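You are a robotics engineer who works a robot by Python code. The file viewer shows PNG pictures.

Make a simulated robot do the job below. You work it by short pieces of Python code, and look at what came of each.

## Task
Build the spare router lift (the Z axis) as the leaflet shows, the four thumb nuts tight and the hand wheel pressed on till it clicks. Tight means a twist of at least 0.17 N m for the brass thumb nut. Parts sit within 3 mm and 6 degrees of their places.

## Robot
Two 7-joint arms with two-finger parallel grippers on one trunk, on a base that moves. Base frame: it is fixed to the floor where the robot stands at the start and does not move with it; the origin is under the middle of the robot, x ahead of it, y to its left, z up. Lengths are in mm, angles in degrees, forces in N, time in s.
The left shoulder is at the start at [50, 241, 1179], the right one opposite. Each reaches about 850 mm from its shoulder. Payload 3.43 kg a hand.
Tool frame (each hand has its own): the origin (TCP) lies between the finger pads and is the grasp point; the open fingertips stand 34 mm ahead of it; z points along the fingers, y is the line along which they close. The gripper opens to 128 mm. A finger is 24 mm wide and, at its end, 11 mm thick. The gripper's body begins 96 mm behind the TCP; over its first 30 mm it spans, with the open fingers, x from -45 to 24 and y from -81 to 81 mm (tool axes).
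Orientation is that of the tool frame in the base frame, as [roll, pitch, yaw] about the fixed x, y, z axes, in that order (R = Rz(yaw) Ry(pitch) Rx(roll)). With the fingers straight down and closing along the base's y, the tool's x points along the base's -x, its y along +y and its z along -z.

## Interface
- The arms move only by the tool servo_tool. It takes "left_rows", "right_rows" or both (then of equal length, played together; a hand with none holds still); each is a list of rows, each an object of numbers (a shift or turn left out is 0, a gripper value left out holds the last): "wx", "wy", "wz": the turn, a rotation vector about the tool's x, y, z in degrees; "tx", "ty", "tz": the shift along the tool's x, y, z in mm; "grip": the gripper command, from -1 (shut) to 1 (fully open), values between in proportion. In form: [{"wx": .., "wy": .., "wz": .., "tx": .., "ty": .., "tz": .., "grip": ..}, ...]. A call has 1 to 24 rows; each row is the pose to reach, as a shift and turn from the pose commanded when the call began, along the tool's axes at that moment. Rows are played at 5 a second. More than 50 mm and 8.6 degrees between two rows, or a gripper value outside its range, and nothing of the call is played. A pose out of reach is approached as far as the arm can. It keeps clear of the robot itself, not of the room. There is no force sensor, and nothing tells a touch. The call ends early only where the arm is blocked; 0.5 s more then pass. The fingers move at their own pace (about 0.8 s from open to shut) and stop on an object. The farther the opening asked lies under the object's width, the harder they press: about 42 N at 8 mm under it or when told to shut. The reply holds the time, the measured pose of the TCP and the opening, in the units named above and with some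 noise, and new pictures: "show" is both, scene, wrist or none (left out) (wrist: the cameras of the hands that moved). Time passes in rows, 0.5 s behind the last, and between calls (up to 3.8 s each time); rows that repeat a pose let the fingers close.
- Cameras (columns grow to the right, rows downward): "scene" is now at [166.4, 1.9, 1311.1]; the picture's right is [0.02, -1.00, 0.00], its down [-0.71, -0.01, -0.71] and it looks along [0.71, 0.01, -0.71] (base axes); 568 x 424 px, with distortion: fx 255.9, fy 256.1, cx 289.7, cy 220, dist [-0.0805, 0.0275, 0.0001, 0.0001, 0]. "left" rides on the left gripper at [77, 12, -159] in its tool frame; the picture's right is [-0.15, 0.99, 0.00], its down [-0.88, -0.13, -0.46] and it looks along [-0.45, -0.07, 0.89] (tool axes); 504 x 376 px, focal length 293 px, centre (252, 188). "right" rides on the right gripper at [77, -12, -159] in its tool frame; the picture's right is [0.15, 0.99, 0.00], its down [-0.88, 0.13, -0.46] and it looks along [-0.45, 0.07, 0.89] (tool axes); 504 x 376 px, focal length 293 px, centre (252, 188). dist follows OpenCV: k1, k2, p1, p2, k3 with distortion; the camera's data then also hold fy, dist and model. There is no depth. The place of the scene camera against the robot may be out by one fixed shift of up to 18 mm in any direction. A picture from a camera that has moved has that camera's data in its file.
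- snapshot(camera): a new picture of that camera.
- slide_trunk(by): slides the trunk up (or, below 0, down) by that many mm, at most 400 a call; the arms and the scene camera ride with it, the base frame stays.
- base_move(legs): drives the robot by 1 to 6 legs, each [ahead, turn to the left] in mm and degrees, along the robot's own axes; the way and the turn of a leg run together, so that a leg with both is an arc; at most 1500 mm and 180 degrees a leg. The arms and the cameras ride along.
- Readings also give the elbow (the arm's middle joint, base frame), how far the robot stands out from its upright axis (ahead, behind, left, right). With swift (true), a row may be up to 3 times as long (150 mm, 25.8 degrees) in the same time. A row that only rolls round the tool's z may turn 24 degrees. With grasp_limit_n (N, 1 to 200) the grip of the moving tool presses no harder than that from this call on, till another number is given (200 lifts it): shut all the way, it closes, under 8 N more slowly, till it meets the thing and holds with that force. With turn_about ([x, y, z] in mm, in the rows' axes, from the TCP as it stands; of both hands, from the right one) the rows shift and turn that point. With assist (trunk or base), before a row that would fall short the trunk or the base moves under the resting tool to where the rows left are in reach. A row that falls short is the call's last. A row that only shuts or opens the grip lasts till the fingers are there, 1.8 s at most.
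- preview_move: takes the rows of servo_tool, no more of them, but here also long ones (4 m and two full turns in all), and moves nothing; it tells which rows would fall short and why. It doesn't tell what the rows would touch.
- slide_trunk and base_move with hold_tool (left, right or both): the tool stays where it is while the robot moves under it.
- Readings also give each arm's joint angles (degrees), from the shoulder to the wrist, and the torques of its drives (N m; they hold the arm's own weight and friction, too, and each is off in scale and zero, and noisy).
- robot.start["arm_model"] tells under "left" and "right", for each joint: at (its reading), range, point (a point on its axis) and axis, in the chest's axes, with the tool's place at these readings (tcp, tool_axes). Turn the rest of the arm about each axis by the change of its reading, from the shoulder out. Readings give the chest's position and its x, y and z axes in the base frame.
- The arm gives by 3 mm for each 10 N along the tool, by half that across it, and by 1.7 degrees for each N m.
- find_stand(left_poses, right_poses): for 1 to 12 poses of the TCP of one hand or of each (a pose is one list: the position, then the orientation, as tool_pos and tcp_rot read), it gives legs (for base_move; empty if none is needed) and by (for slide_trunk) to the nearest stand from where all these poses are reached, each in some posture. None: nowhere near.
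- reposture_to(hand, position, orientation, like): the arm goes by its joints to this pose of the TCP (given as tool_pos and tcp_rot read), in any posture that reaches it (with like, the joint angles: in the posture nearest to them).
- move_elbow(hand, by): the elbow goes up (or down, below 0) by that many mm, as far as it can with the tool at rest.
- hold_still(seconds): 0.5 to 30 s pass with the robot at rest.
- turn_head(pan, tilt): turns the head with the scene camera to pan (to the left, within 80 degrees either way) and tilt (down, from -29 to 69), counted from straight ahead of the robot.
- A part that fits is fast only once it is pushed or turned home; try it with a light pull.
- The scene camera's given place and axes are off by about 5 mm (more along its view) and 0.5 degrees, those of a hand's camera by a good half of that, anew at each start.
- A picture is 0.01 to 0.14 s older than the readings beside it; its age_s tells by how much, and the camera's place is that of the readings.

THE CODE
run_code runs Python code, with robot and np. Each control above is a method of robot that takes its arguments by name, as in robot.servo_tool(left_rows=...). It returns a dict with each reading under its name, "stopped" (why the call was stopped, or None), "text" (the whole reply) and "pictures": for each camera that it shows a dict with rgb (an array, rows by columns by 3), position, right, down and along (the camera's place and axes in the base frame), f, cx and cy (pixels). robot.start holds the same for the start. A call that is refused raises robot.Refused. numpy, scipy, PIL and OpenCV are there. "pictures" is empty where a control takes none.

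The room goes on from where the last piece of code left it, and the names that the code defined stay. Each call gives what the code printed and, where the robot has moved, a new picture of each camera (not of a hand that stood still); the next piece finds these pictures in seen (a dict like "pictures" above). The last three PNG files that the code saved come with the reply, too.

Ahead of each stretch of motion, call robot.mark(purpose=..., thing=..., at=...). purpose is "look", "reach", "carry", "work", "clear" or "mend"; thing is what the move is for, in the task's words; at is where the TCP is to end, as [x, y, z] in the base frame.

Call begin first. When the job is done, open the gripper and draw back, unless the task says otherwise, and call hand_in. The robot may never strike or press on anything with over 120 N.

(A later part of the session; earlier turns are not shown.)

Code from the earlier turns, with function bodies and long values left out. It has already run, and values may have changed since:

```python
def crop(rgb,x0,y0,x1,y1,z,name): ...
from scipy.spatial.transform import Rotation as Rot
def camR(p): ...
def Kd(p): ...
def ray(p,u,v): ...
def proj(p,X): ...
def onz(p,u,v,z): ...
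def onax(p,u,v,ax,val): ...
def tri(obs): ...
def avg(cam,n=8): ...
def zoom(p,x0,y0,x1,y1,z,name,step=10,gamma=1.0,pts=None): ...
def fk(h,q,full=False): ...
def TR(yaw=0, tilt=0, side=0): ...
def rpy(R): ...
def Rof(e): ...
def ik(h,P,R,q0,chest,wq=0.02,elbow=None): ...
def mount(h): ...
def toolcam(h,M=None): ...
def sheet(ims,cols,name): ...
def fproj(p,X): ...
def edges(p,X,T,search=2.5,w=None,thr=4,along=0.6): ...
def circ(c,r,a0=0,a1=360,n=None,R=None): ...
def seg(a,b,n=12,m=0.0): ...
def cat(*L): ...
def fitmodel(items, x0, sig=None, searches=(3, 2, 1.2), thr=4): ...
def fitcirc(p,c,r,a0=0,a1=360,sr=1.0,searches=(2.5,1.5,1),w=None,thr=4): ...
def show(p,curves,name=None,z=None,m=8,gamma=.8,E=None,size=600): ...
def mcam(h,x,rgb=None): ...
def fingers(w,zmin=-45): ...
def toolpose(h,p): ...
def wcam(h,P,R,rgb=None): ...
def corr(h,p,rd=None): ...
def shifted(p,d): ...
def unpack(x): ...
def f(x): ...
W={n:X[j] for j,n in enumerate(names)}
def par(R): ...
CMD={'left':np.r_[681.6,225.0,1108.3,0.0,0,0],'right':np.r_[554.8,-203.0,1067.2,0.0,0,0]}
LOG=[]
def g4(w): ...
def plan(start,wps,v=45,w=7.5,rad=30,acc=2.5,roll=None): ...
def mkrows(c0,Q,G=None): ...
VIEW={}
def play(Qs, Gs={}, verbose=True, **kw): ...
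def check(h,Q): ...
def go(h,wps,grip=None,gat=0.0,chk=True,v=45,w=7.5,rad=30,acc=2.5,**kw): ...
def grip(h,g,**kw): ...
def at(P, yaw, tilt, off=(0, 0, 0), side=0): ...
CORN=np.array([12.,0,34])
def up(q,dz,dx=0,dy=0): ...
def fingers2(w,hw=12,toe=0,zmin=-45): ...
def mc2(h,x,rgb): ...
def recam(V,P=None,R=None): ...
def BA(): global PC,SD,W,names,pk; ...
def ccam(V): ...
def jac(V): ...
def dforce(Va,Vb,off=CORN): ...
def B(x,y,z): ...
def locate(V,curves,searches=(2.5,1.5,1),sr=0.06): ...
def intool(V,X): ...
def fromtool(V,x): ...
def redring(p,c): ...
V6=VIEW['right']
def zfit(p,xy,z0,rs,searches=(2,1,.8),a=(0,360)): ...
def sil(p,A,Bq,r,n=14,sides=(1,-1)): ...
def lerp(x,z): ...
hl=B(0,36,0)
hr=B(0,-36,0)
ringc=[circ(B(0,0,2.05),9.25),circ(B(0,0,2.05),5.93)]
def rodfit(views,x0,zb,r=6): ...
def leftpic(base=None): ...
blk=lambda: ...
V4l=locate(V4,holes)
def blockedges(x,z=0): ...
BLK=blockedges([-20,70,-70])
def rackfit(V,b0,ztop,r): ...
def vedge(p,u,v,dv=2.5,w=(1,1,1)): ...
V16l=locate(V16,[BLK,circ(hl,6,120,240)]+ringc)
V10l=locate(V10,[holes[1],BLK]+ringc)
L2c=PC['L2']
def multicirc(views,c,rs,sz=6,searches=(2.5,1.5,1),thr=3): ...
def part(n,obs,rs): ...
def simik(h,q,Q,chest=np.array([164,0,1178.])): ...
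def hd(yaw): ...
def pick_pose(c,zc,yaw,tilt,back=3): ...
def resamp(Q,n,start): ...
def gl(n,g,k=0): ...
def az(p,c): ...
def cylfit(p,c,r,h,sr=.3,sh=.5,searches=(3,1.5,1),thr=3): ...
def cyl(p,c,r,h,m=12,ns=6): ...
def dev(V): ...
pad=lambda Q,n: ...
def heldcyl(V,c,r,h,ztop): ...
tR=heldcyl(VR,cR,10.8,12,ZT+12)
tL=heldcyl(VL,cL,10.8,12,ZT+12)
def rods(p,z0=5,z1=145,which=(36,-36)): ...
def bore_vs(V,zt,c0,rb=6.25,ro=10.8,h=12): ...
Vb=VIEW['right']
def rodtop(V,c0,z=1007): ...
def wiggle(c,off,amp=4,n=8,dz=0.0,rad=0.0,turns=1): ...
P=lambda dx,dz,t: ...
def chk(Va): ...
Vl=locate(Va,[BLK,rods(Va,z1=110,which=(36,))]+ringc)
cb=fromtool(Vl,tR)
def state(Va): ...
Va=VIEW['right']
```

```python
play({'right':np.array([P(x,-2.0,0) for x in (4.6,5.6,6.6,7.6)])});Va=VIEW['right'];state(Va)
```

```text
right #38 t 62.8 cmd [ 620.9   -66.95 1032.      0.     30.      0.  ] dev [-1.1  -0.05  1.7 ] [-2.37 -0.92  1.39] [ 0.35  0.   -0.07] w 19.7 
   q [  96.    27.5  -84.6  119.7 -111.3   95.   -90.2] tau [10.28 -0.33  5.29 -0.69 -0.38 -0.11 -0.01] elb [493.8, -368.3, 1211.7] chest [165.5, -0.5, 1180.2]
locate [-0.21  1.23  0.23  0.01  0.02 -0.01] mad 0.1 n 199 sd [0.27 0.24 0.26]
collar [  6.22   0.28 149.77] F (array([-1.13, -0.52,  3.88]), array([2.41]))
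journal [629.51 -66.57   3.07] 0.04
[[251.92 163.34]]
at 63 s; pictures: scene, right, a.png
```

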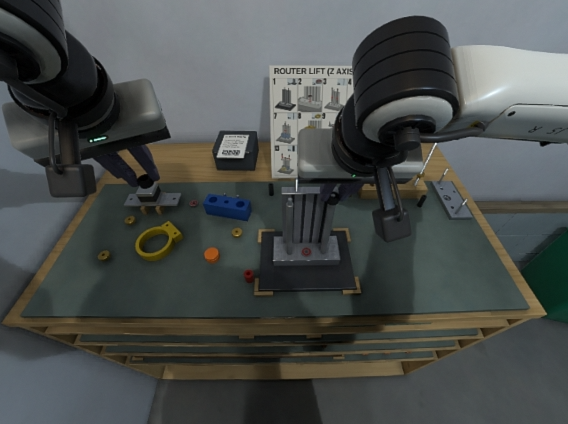

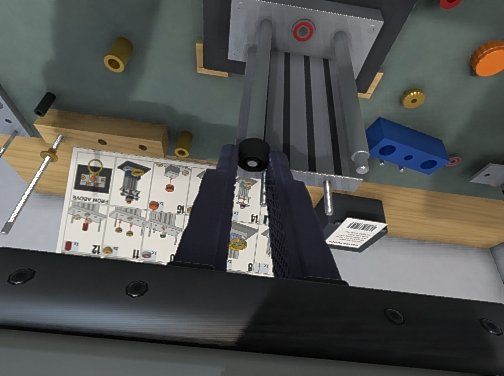

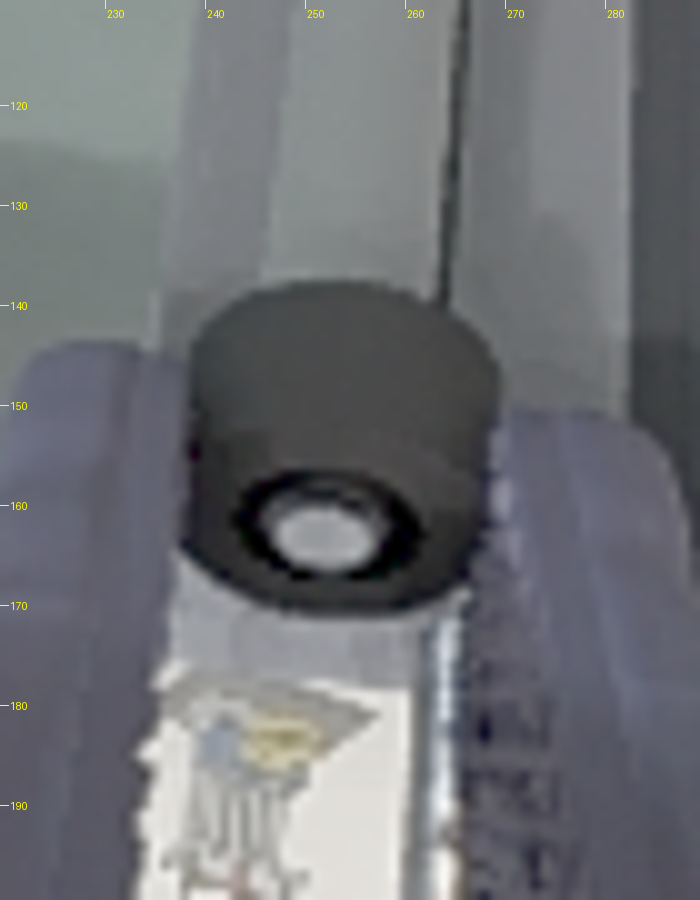

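```python
play({'right':np.array([P(x,-2.0,0) for x in (8.4,9.2,10,10.8)])});Va=VIEW['right'];state(Va)
```

```text
right #39 t 63.9 cmd [ 624.1   -66.95 1032.      0.     30.      0.  ] dev [-0.5   0.55  1.9 ] [-2.59  0.95  1.25] [ 0.33 -0.04  0.  ] w 19.7 
   q [  96.    27.3  -84.7  118.8 -111.5   94.7  -90.8] tau [10.71 -1.42  5.07 -0.73 -0.44 -0.05 -0.02] elb [493.8, -368.3, 1211.7] chest [165.4, -0.5, 1180.2]
locate [ 0.51  0.32 -0.03 -0.    0.01 -0.04] mad 0.07 n 191 sd [0.27 0.24 0.27]
collar [ 10.34   0.54 149.56] F (array([-1.2 , -0.43,  3.67]), array([2.14]))
journal [633.79 -66.27   3.06] 0.12
[[251.95 163.74]]
at 64 s; pictures: scene, right, a.png
```

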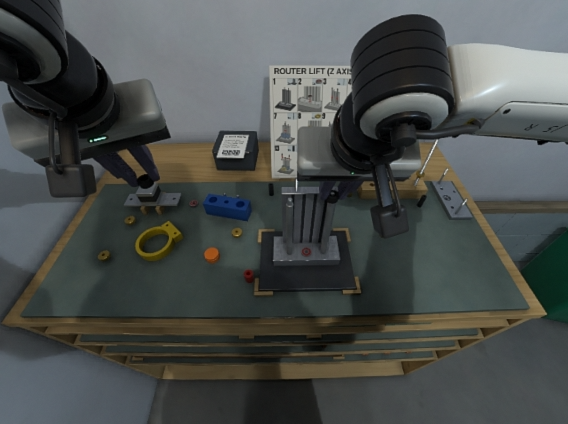

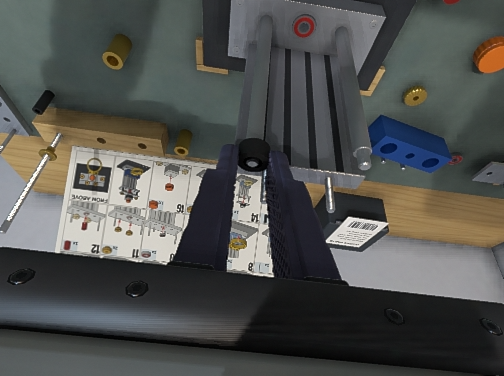

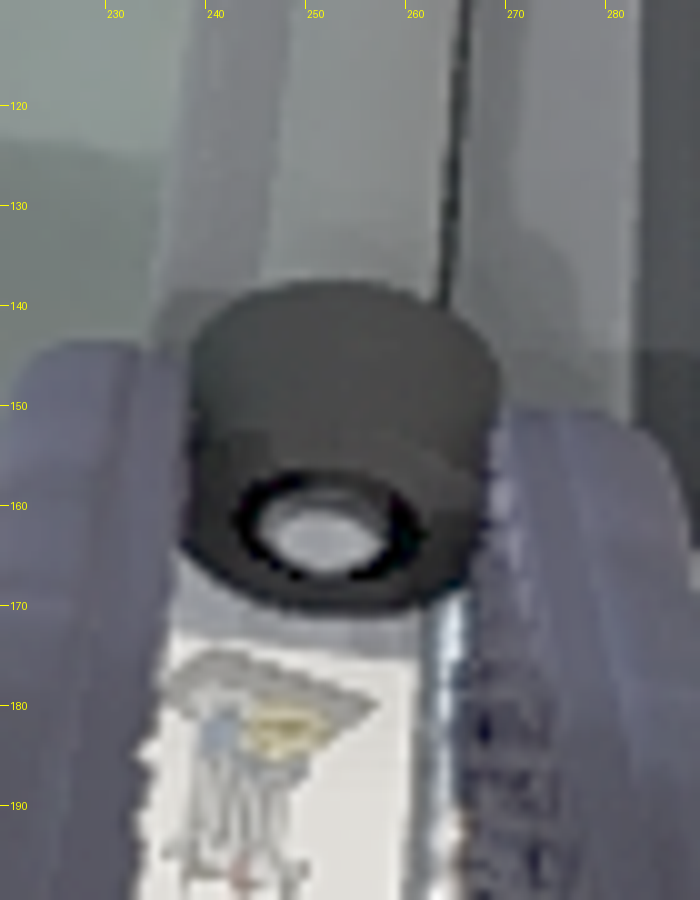

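```python
play({'right':np.array([P(8,-2.3,2),P(4.5,-2.8,5.5),P(1.5,-3.4,9),P(0,-3.9,11),P(0,-4.4,12.3)])});Va=VIEW['right'];print(dforce(Vb,Va));chk(Va)
```

```text
right #40 t 65.2 cmd [ 605.51  -66.95 1026.52    0.     42.3     0.  ] dev [-0.01  0.15  0.58] [-0.79  0.1   0.55] [-0.14 -0.04  0.47] w 19.7 
   q [  95.4   27.   -90.1  130.8 -126.2   97.6  -78.8] tau [10.41 -0.68  5.68 -0.57 -0.81  0.02 -0.04] elb [495.8, -366.8, 1205.2] chest [165.6, -0.6, 1180.1]
(array([-2.6 , -0.32,  2.42]), array([-0.11]))
locate [-0.45  0.78  0.14  0.    0.   -0.  ] mad 0.15 n 55 sd [0.98 0.48 0.47]
[ -0.27   0.7  146.34] [-0.85  0.9   0.71]
at 65 s; pictures: scene, right, a.png
```

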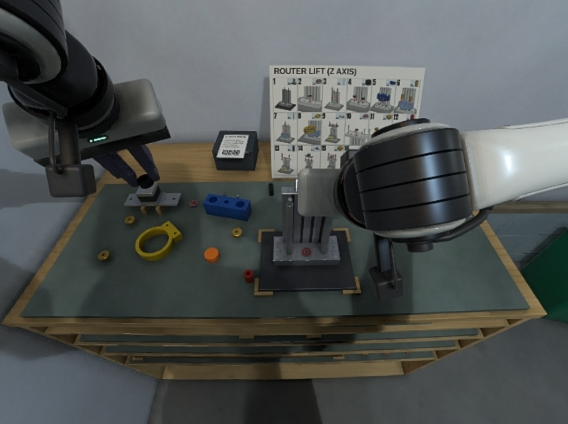

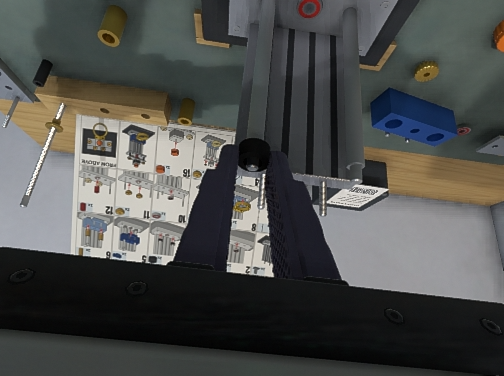

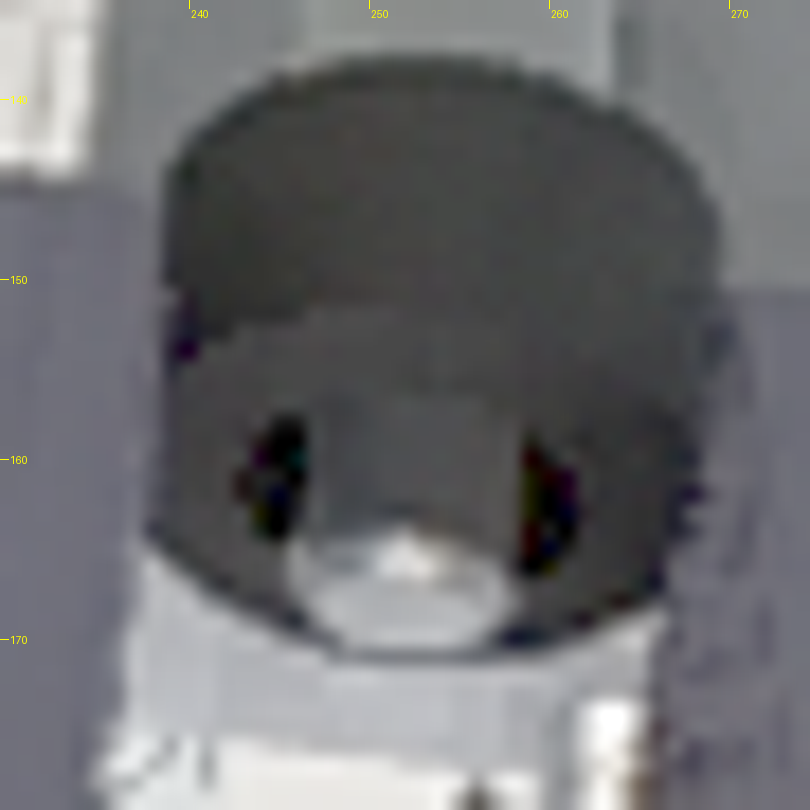

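```python
robot.mark(purpose='carry',thing='right stop collar down its rod',at=list(P(0,-149,0)[:3]))
play({'right':np.array([P(0,-5,9),P(0,-6.2,5),P(0,-8,1.5),P(0,-11,0),P(0,-16,0)])});Va=VIEW['right'];print(dforce(Vb,Va))
zoom(Va,220,110,290,200,10,'a.png',gamma=.5)
```

```text
right #41 t 66.6 cmd [ 613.3   -66.95 1018.      0.     30.      0.  ] dev [-1.5   0.95  0.4 ] [-1.36  2.09 -0.45] [0.03 0.04 0.37] w 19.7 
   q [  94.6   27.7  -86.1  121.7 -113.4   94.2  -87.9] tau [11.12 -0.19  5.64 -0.11 -0.67 -0.04  0.  ] elb [496.7, -370.8, 1205.7] chest [165.7, -0.5, 1180.2]
(array([-1.12, -0.3 ,  1.99]), array([0.53]))
at 67 s; pictures: scene, right, a.png
```

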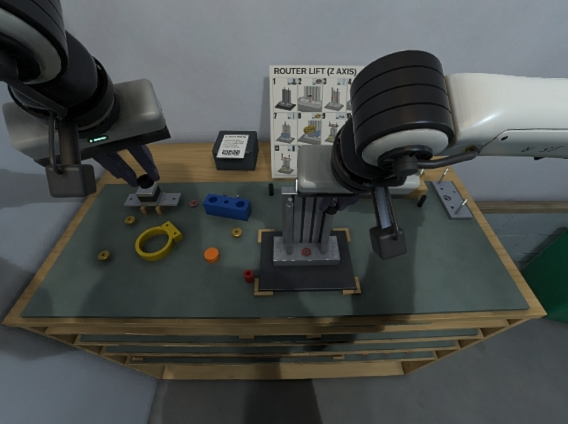

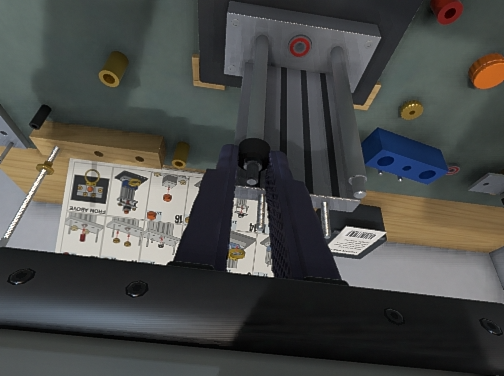

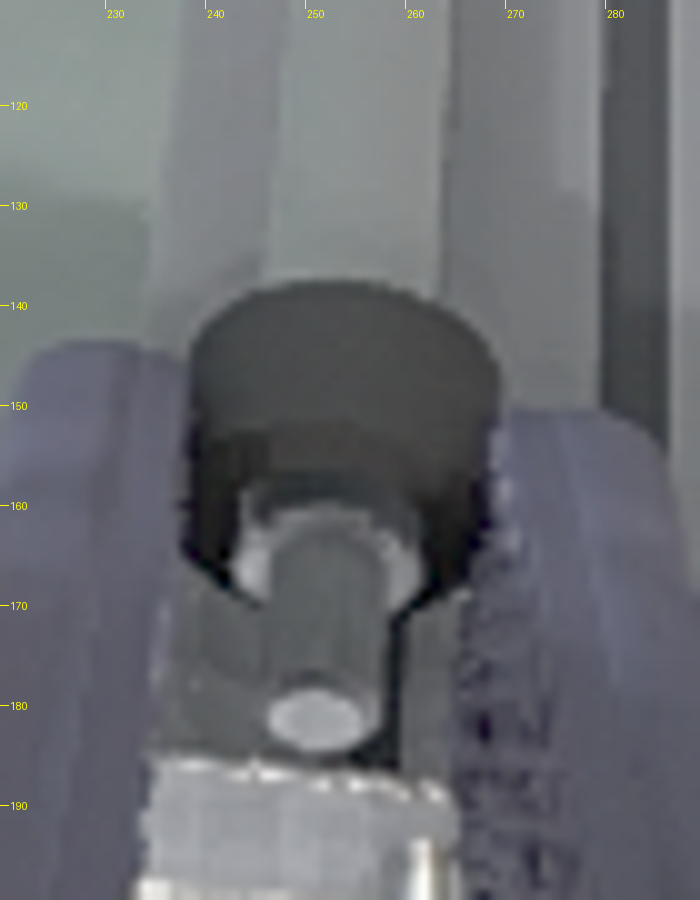

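```python
q=P(0.6,-149.3,0);q[1]=-67.5
go('right',[q],v=28,acc=3);Va=VIEW['right'];print(dforce(V6,Va))
Vl=locate(Va,[BLK]+ringc);cb=fromtool(Vl,tR);print(cb-hr,Vl['P']-Va['cmd'][:3])
```

```text
right #42 t 68.6 cmd [613.9 -67.5 884.7   0.   30.    0. ] dev [0. 0. 1.] [-2.32  1.65 -0.58] [-0.02  0.04  0.41] w 19.7 
   q [  81.4   27.1  -99.5  119.4 -133.5   84.8  -82.9] tau [10.91 -1.32  5.83  0.84 -0.73 -0.02 -0.04] elb [494.1, -368.8, 1132.9] chest [165.6, -0.6, 1180.2]
(array([-2.01,  0.22,  1.85]), array([-0.74]))
locate [ 0.32  0.21  0.54 -0.08  0.07  0.01] mad 0.12 n 174 sd [0.15 0.18 0.19]
[0.24 0.12 1.3 ] [-0.96  0.93  0.56]
at 69 s; pictures: scene, right
```

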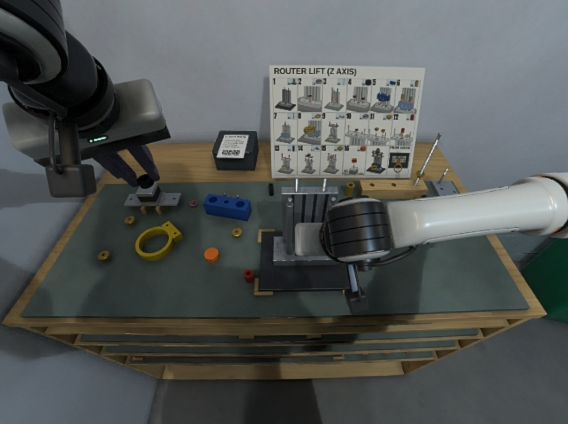

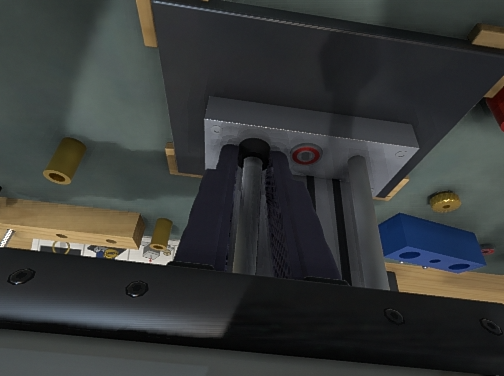

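```python
c=up(CMD['right'],-1.2)
robot.mark(purpose='clear',thing='right stop collar',at=list(up(c,40,-45)[:3]))
play({'right':np.array([c,c])},{'right':[None,g4(33)]},verbose=False)
gB=pick_pose(W['bush1'],838.5,0,30)
QR=plan(c,[up(c,35,-45),[590,-200,930,0,30,0],up(gB,28,-6)],rad=[25,50],acc=3)
qL_=at([hl[0],hl[1],1008.3+5],0,30,tL)
QL=plan(CMD['left'],[up(qL_,25,0,30),up(qL_,12),qL_],rad=[40,8],acc=3)
QL=np.vstack([np.tile(CMD['left'],(4,1)),QL])
assert check('right',QR) and check('left',QL)
robot.mark(purpose='carry',thing='left stop collar onto its rod',at=list(up(qL_,-166)[:3]))
play({'right':QR,'left':QL})
VL=VIEW['left'];VR=VIEW['right']
ringL=ringc
Vl=locate(VL,[BLK,rods(VL,z0=20)]+ringc);cb=fromtool(Vl,tL);print(cb-hl,Vl['P']-VL['cmd'][:3])
print('shoulder',zfit(Vl,hr,996,[(6,None)],a=(110,250)),zfit(Vl,hl,996,[(6,None)],a=(110,250)))
zoom(VL,130,100,300,220,7,'a.png',gamma=.7)
```

```text
right #44 t 72.4 cmd [ 677.46 -223.84  901.94    0.     30.      0.  ] dev [-1.86  0.74  0.16] [-1.97  1.8  -0.96] [-0.1   0.01  0.36] w 32.8 
   q [  85.7   53.9  -99.1  117.  -126.8   68.2 -108.1] tau [10.91  0.09  6.45  1.07 -0.56 -0.22 -0.02] elb [408.9, -479.9, 1164.2] chest [164.2, -1.0, 1178.9]
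left #45 t 72.4 cmd [ 614.32    5.36 1049.98    0.     30.      0.  ] dev [-0.52  0.54  0.12] [ 0.05  0.13 -0.21] [-0.02 -0.19 -0.09] w 20.6 
   q [ 107.2   15.9  -92.1  111.9 -103.2   89.4  -83.7] tau [11.02  1.2   8.89 -1.62 -0.66  0.01 -0.04] elb [504.0, 305.6, 1269.2] chest [164.2, -1.0, 1178.9]
locate [-1.44  0.46 -0.06  0.01 -0.02  0.04] mad 0.11 n 217 sd [0.27 0.19 0.29]
[ -1.74   0.86 166.97] [-1.64  0.91 -0.06]
shoulder (np.float64(995.5022288701037), 0.1) (np.float64(995.0827085449512), 0.16)
at 72 s; pictures: scene, right, left, a.png
```

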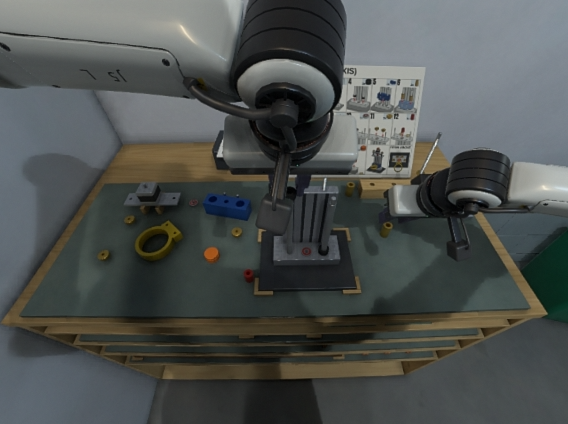

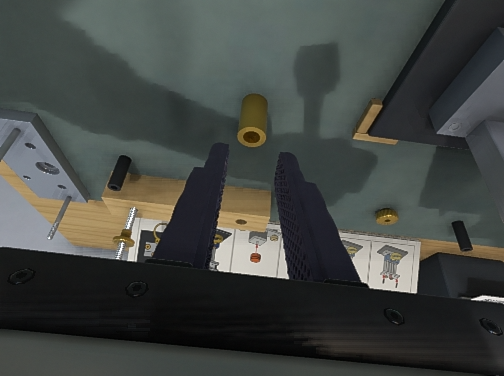

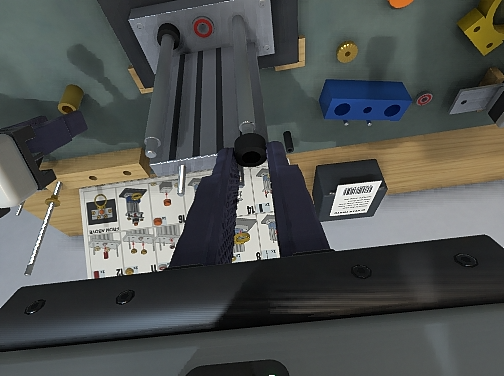

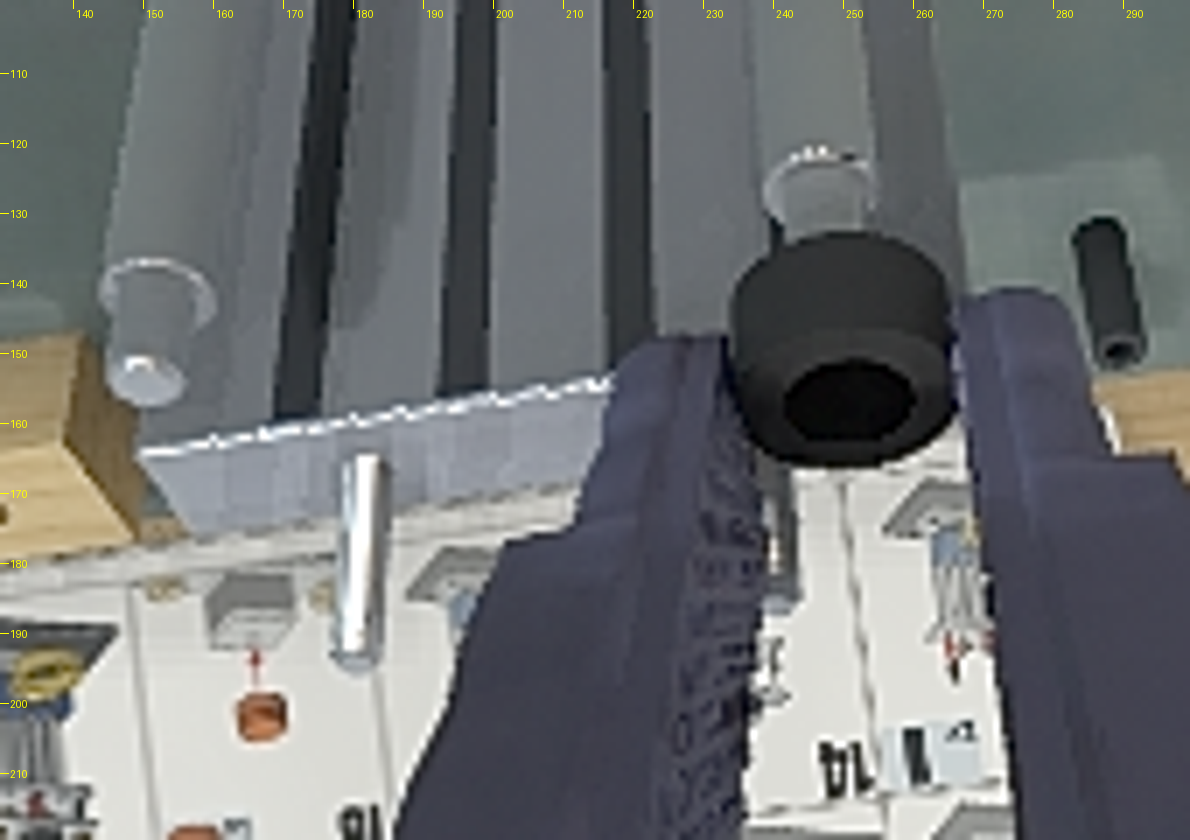

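```python
V45=VL
c=up(CMD['left'],-4,1.4,-.9)
go('left',[c,up(c,-11)],v=7,acc=1.5,rad=3);VL=VIEW['left'];VLb=VL
def stateL(VL):
    Vl=locate(VL,[BLK,rods(VL,z0=20,z1=120)]+ringc);cb=fromtool(Vl,tL);print('collar',cb-hl,Vl['P']-VL['cmd'][:3],dforce(VLb,VL))
    bo,rb,i=fitcirc(locate(V45,[BLK]+ringc),fromtool(V45,tL)+[0,0,12],6.2,sr=.3,thr=2,searches=(3,1.5,1))
    return Vl,cb
Vl,cb=stateL(VL)
b45=fitcirc(V45,fromtool(V45,tL)+[0,0,12],6.2,sr=.3,thr=2,searches=(2,1.5,1));ub=fproj(V45,b45[0])[0];print('bore px',ub,b45[1])
bo=onz(Vl,*ub,cb[2]+12)
y=rodtop(Vl,hl,cb[2]+12-(cb[2]-996.05)+.25);print('rod-collar',y[:2]-bo[:2])
show(Vl,[circ(bo,6.2,n=16),circ([y[0],y[1],1008.3],y[2],n=12)],'a.png',z=22,m=12,gamma=.45)
```

```text
left #46 t 73.8 cmd [ 615.72    4.46 1034.98    0.     30.      0.  ] dev [ 0.58 -0.96 -1.28] [ 0.    0.9  -0.46] [-0.02 -0.17 -0.  ] w 20.6 
   q [ 106.9   15.6  -94.4  112.1 -104.5   87.5  -82.7] tau [11.16  0.97  9.53 -1.89 -0.59  0.15 -0.03] elb [506.8, 303.7, 1265.0] chest [165.5, 1.0, 1178.3]
locate [-1.43  1.08  0.98 -0.04  0.   -0.  ] mad 0.11 n 227 sd [0.26 0.19 0.28]
collar [  0.14   0.04 152.13] [-1.15  0.97  0.11] (array([0., 0., 0.]), array([0.]))
locate [-1.19  0.82 -0.14 -0.05  0.02  0.04] mad 0.1 n 158 sd [0.33 0.34 0.31]
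bore px [250.84 157.07] 6.262740186649358
journal [621.11   5.39   3.3 ] 0.09
rod-collar [-1.   -0.21]
at 74 s; pictures: scene, left, a.png
```

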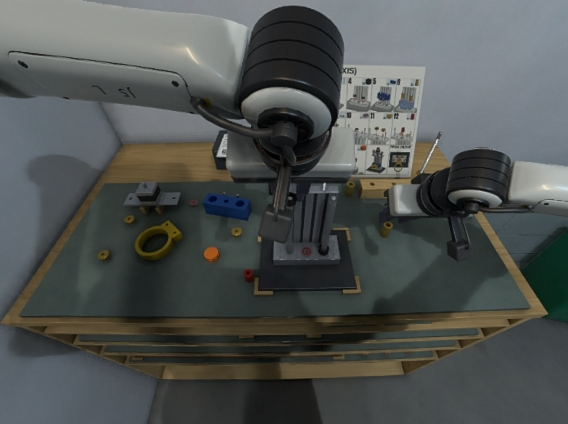

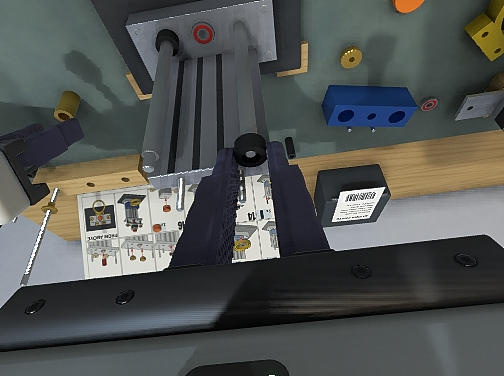

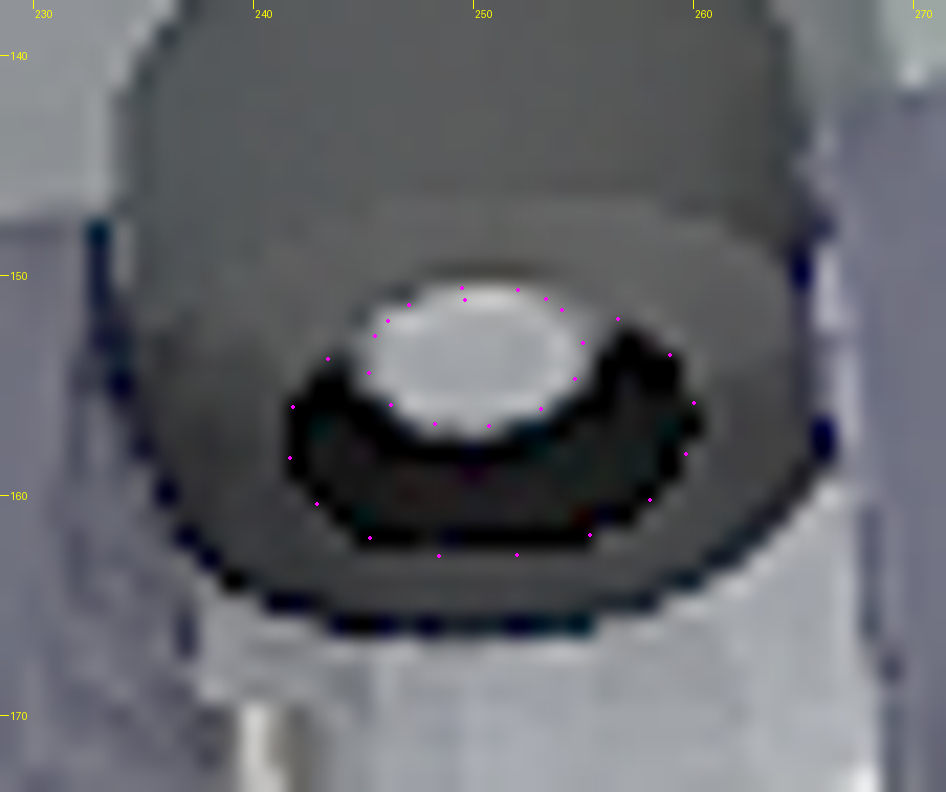

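```python
c=up(CMD['left'],0,-.8,-.15)
play({'left':np.array([up(c,-.4),up(c,-1.5),up(c,-3.2),up(c,-5.5)])});VL=VIEW['left'];Vl,cb=stateL(VL)
zoom(VL,228,130,273,180,16,'a.png',gamma=.45)
```

```text
left #47 t 74.8 cmd [ 614.92    4.31 1029.48    0.     30.      0.  ] dev [-0.62 -0.61  0.52] [0.97 1.44 0.39] [-0.04 -0.21  0.02] w 20.6 
   q [ 106.4   15.6  -94.8  112.5 -105.1   87.3  -82.2] tau [11.17  0.87  9.02 -1.42 -0.64  0.04 -0.03] elb [506.7, 303.8, 1260.6] chest [165.6, 1.0, 1178.3]
locate [-1.52  0.97 -0.13 -0.05  0.01 -0.02] mad 0.12 n 235 sd [0.26 0.19 0.27]
collar [ -0.9    0.18 146.83] [-1.36  1.25  0.31] (array([-0.55,  0.39,  1.07]), array([0.32]))
locate [-1.19  0.82 -0.14 -0.05  0.02  0.04] mad 0.1 n 158 sd [0.33 0.34 0.31]
at 75 s; pictures: scene, left, a.png
```

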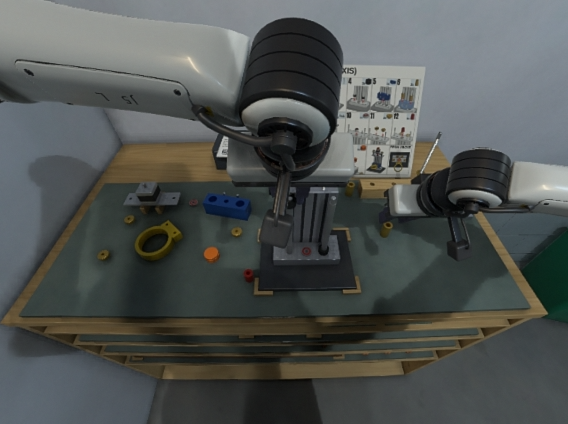

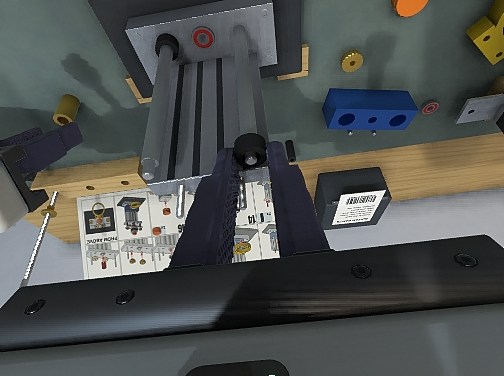

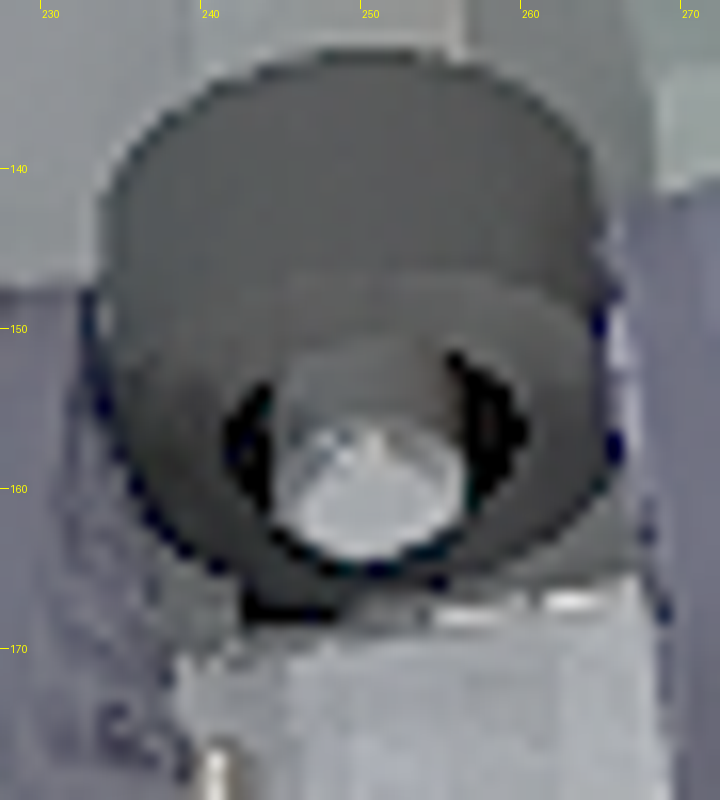

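```python
V47l=Vl
go('left',[up(CMD['left'],-146.2,.7,-.1)],v=28,acc=3);VL=VIEW['left']
Vl=locate(VL,[BLK]+ringc);cb=fromtool(Vl,tL);print(cb-hl,Vl['P']-VL['cmd'][:3]);V48l=Vl
V45l=locate(V45,[BLK,rods(V45,z0=20)]+ringc)
ims=[zoom(V47l,315,75,425,145,7,None),zoom(LOG[26],100,45,215,130,7,None),zoom(V10l,300,135,410,215,7,None),zoom(Vl,330,190,450,260,6.5,None)]
sheet(ims,2,'a.png')
```

```text
left #48 t 76.9 cmd [615.62   4.21 883.28   0.    30.     0.  ] dev [-0.82  0.29  0.12] [-0.95  0.98  0.34] [ 0.02 -0.19  0.02] w 20.6 
   q [  92.    12.4 -109.   110.9 -124.9   78.8  -73.3] tau [11.34  0.01  8.68 -0.37 -0.41 -0.04  0.  ] elb [523.3, 289.5, 1180.3] chest [165.4, 1.0, 1178.3]
locate [-0.92  0.52 -0.23 -0.14  0.05 -0.06] mad 0.13 n 175 sd [0.15 0.19 0.19]
[-0.77 -0.48  0.2 ] [-1.91  0.75 -0.12]
locate [-1.44  0.46 -0.06  0.01 -0.02  0.04] mad 0.11 n 217 sd [0.27 0.19 0.29]
at 77 s; pictures: scene, left, a.png
```

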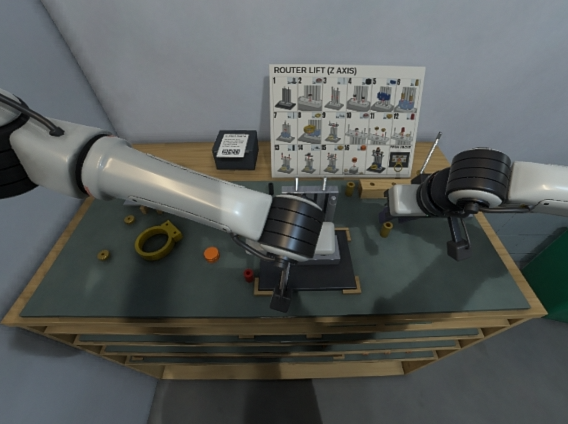

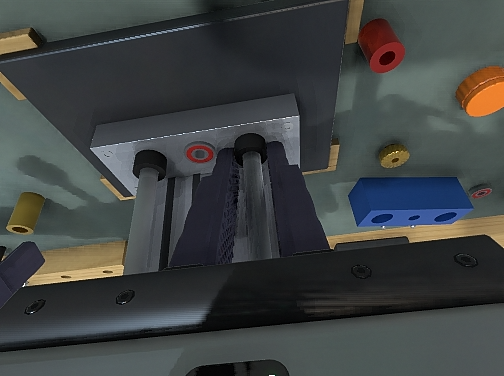

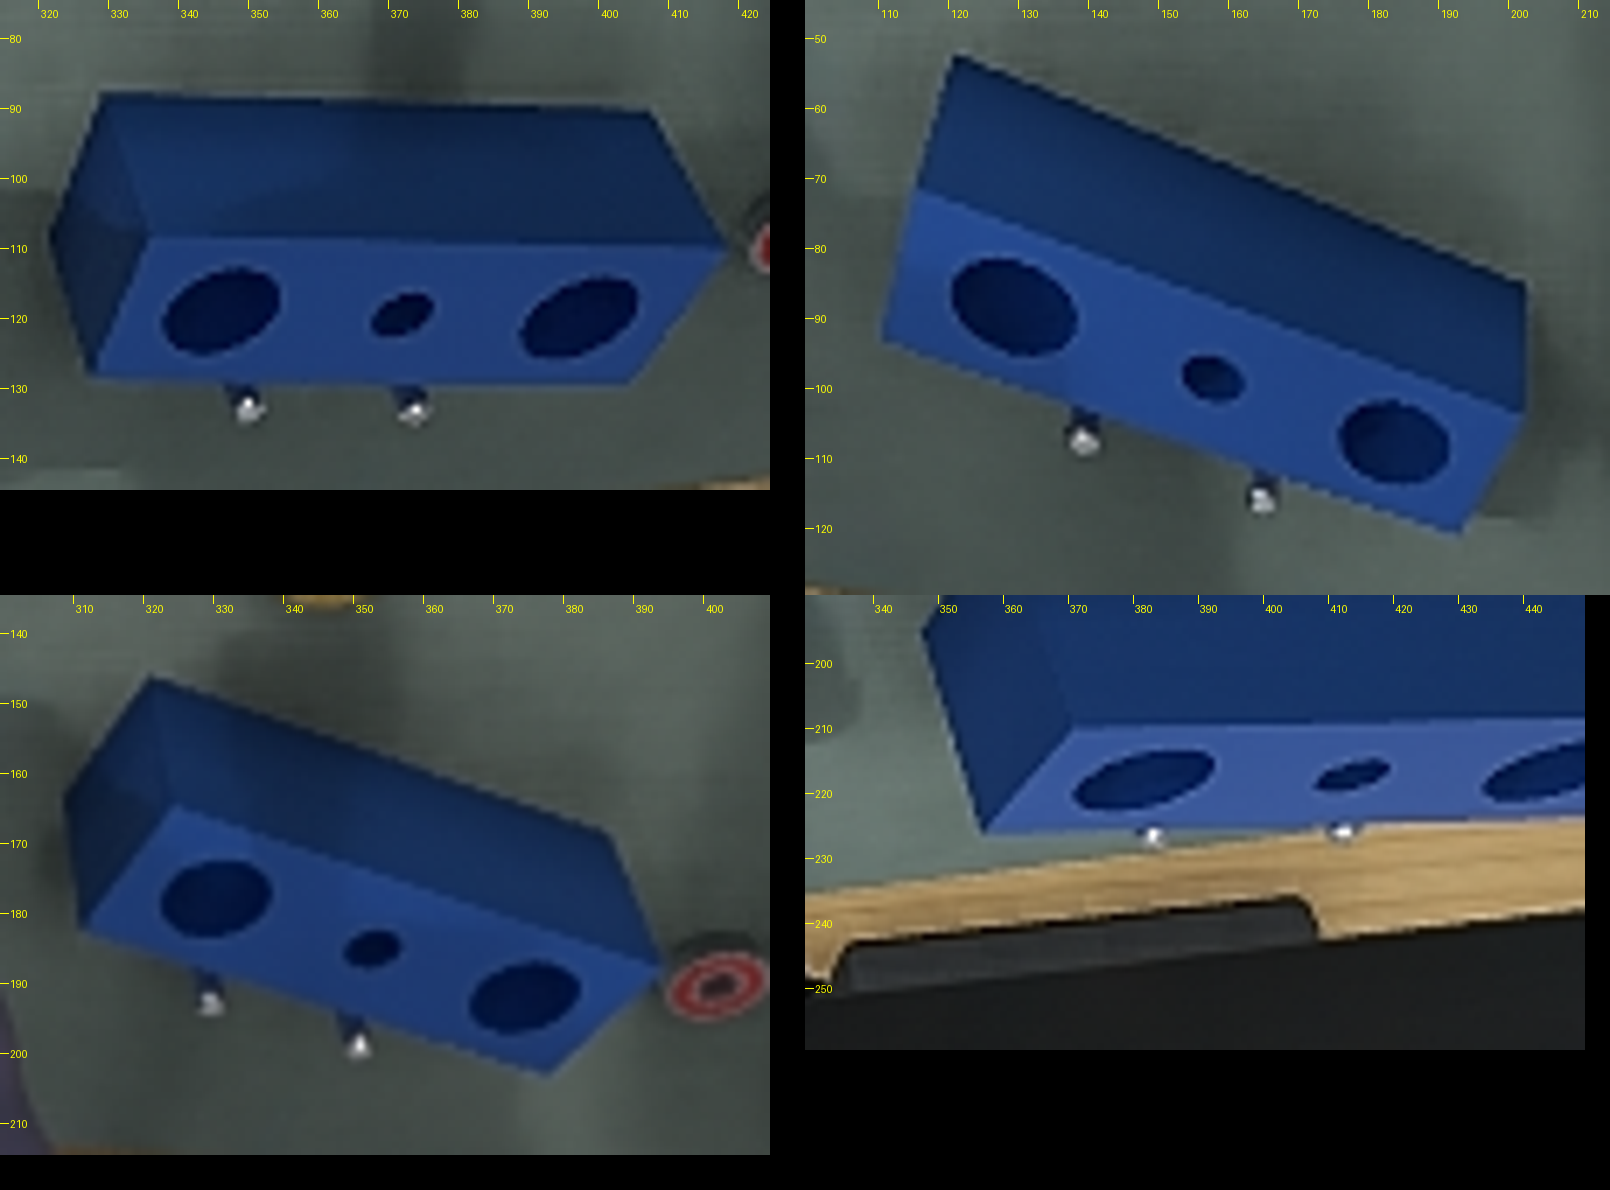

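```python
def Rz(a): return Rot.from_euler('z',a,degrees=True).as_matrix()
def xf(curve,c,R): return curve[0]@R.T+np.array(c),curve[1]@R.T
def car_top(d):  # d: xfront,xback,halfL,rb,rc ; local x towards the pins
    a,b,l,rb,rc=d
    return cat(circ([0,36,0],rb,n=24),circ([0,-36,0],rb,n=24),circ([0,0,0],rc,n=16),seg([a,-l,0],[a,l,0],20,.05),seg([b,-l,0],[b,l,0],20,.05),seg([a,l,0],[b,l,0],8,.1),seg([a,-l,0],[b,-l,0],8,.1))
views=[V47l,V10l,V16l,L2c,LOG[26],V4l]
items=[(p,lambda x:xf(car_top(x[4:9]),x[:3],Rz(x[3]))) for p in views]
x,i=fitmodel(items,[764.5,160.4,853,-12.5,18,-18,54,10.75,5.5],[5,5,3,3,3,3,3,1,1]);print(x,i['mad']);CAR=x
Rc=Rz(x[3])
for obs in ([(V47l,349.6,133.3),(LOG[26],139.2,107.6),(V10l,329.3,192.7),(L2c,206,178),(V48l,382.7,227)],[(V47l,373,133.3),(LOG[26],164.6,115.8),(V10l,350.6,198.8),(L2c,228.8,179.7),(V48l,411.8,226.3)]):
    X,e=tri(obs);print(Rc.T@(X-x[:3]),e)
X,e=tri([(V47l,328.7,87.6),(LOG[26],120.8,52.2),(V10l,321,146),(L2c,185.7,140.3)]);print(X,Rc.T@(X-x[:3]))
print('ledge',[Rc.T@(onz(L2c,u,v,z)-x[:3]) for u,v in [(202,178),(236,179.5)] for z in (820,825)])
zoom(L2c,175,135,260,190,16,'a.png',gamma=.5)
```

```text
[764.1  160.58 853.01 -12.49  18.01 -18.08  55.91  10.55   5.42] 0.17
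[ 30.46 -18.09  -4.77] [array([-0.1, -0.1]), array([-0. , -0.8]), array([0.1, 0.3]), array([0. , 0.4]), array([0.3, 0.3])]
[30.46 17.57 -5.08] [array([0.2, 0. ]), array([ 0.3, -0.6]), array([-0.4,  0.4]), array([-0.2,  0.1]), array([ 0.2, -0. ])]
[734.79 110.02 813.16] [-17.68 -55.7  -39.85]
ledge [array([ 43.76, -28.66, -33.01]), array([ 41.35, -27.91, -28.01]), array([ 42.47,  28.63, -33.01]), array([ 40.08,  28.74, -28.01])]
at 77 s; pictures: a.png
```

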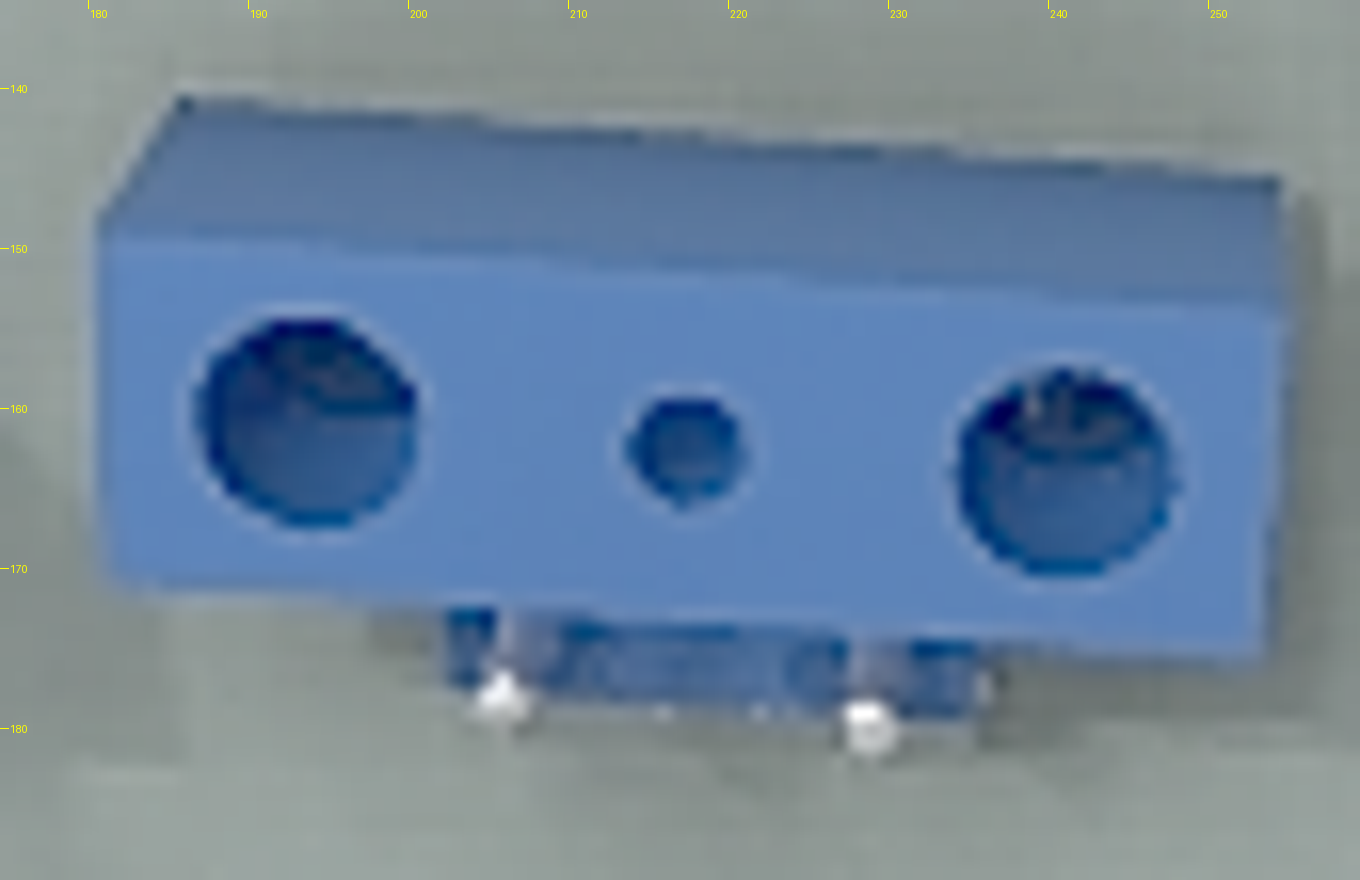

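```python
cyaw=CAR[3]+180
gC=at(CAR[:3]+Rz(CAR[3])@[16,0,-10],cyaw,6,CORN)
c=CMD['left']
Q=plan(c,[up(c,40,-45,5),[640,150,965,55,15,0],np.r_[up(gC,55)[:3],150,6,0],up(gC,28)],rad=[25,80,40],acc=2.5,w=8.2)
o=simik('left',VL['q'],Q);print(len(Q),[x[0].round(0) for x in o[::6]],o[-1]);assert check('left',np.vstack([Q,gC]))
robot.mark(purpose='clear',thing='left stop collar',at=list(up(c,40,-45,5)[:3]))
grip('left',g4(33),verbose=False)
robot.mark(purpose='reach',thing='carriage',at=list(gC[:3]))
play({'left':Q},{'left':gl(len(Q),1,12)})
VL=VIEW['left']
x,i=fitmodel([(VL,lambda x:xf(car_top(CAR[4:9]),x[:3],Rz(x[3])))],CAR[:4],[5,5,3,3]);print(x,i['mad'],i['sd']);CARv=x
show(VL,[xf(car_top(CAR[4:9]),x[:3],Rz(x[3]))],'a.png',z=6,m=30)
```

```text
25 [array([  93.,   12., -109.,  112., -125.,   80.,  -73.]), array([  97.,   24.,  -99.,  110., -103.,   93.,  -58.]), array([ 95.,  24., -96.,  85., -93.,  97., -38.]), array([ 91.,  15., -94.,  54., -89.,  96., -11.]), array([ 87.,  10., -93.,  38., -87.,  92.,  16.])] (array([ 87.28,  10.23, -92.9 ,  38.24, -87.39,  91.58,  15.51]), np.float64(0.00036915010860223777), array([ 522.2 ,  276.57, 1162.36]))
left #50 t 83.5 cmd [771.54 158.93 906.08 167.51   6.     0.  ] dev [-1.14 -0.23  0.02] [-0.43  0.49  0.21] [ 0.25 -0.06 -0.06] w 127.9 
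   q [ 86.8  11.1 -91.6  39.5 -88.6  92.   16.3] tau [16.42  0.72  6.35  0.07 -0.09  0.02  0.  ] elb [521.6, 281.3, 1160.1] chest [165.5, 0.9, 1178.3]
[765.62 160.69 852.29 -12.39] 0.11 [0.08 0.04 0.16 0.06]
at 83 s; pictures: scene, left, a.png
```

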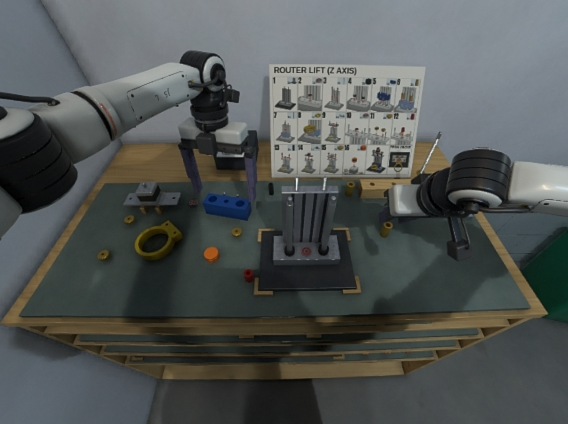

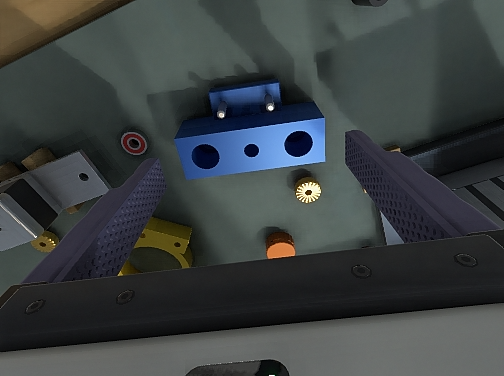

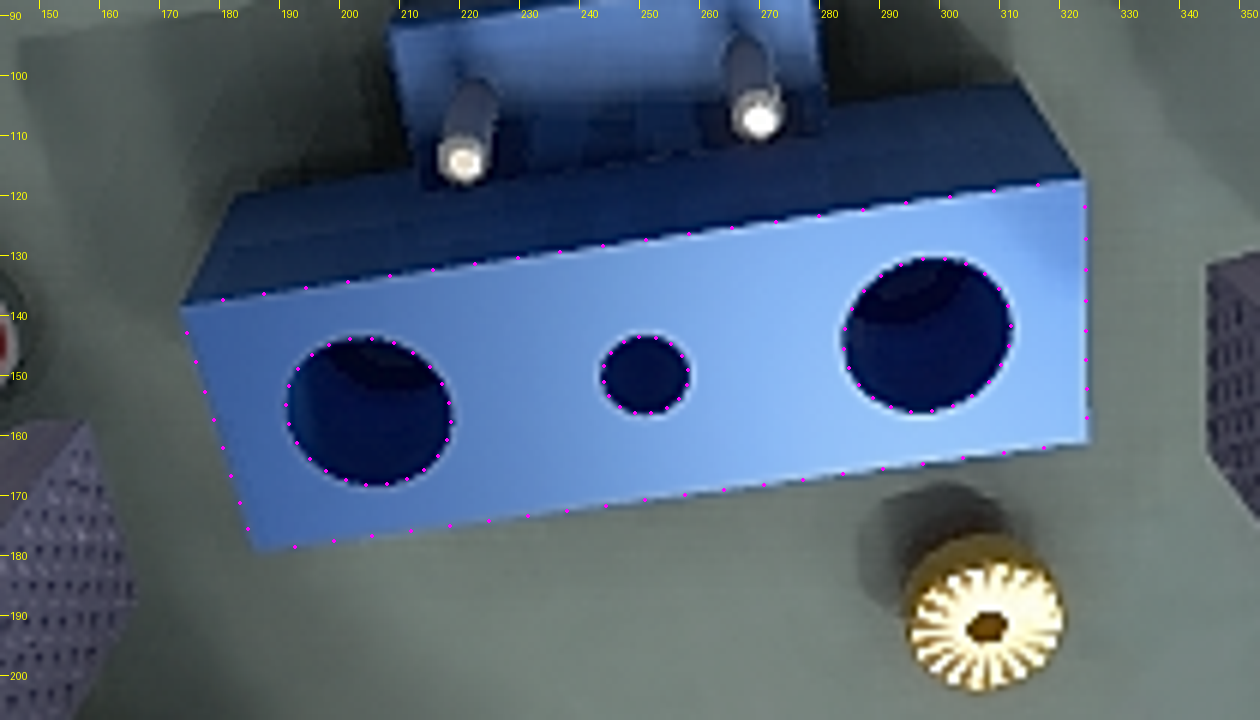

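```python
V50=VL
dy=(par(VL['R'])-CMD['left'][3:])[0]
gC=at(CARv[:3]-dev(VL)+Rz(CARv[3])@[16,0,-10],CARv[3]+180-dy,6,CORN)
Q=plan(CMD['left'],[gC],v=16,acc=1.5);n=len(Q)
play({'left':pad(Q,n+2)},{'left':gl(n+2,-1,n+1)},grasp_limit_n=200)
VL=VIEW['left']
x,i=fitmodel([(VL,lambda x:xf(car_top(CAR[4:9]),x[:3],Rz(x[3])))],CARv[:4],[5,5,3,3]);print(x,i['mad'],i['sd'])
carT=(intool(VL,x[:3]),VL['R'].T@Rz(x[3]));print(carT[0],Rot.from_matrix(carT[1]).as_euler('xyz',degrees=True))
show(VL,[xf(car_top(CAR[4:9]),x[:3],Rz(x[3]))],'a.png',z=5,m=30,gamma=.5)
```

```text
left #51 t 85.8 cmd [773.86 158.96 877.25 167.37   6.     0.  ] dev [-1.46 -0.46 -0.75] [ 0.35  0.1  -1.84] [-0.16  0.08  0.02] w 111.8 
   q [ 84.1   9.2 -92.2  36.  -89.4  89.3  14.1] tau [16.81  0.33  6.19 -0.42  0.08  0.29 -0.1 ] elb [523.3, 269.4, 1144.8] chest [165.5, 0.9, 1178.3]
[766.11 160.28 852.16 -12.7 ] 0.14 [0.08 0.04 0.14 0.05]
[-4.78  0.12 24.44] [-179.99    6.08   -0.09]
at 86 s; pictures: scene, left, a.png
```

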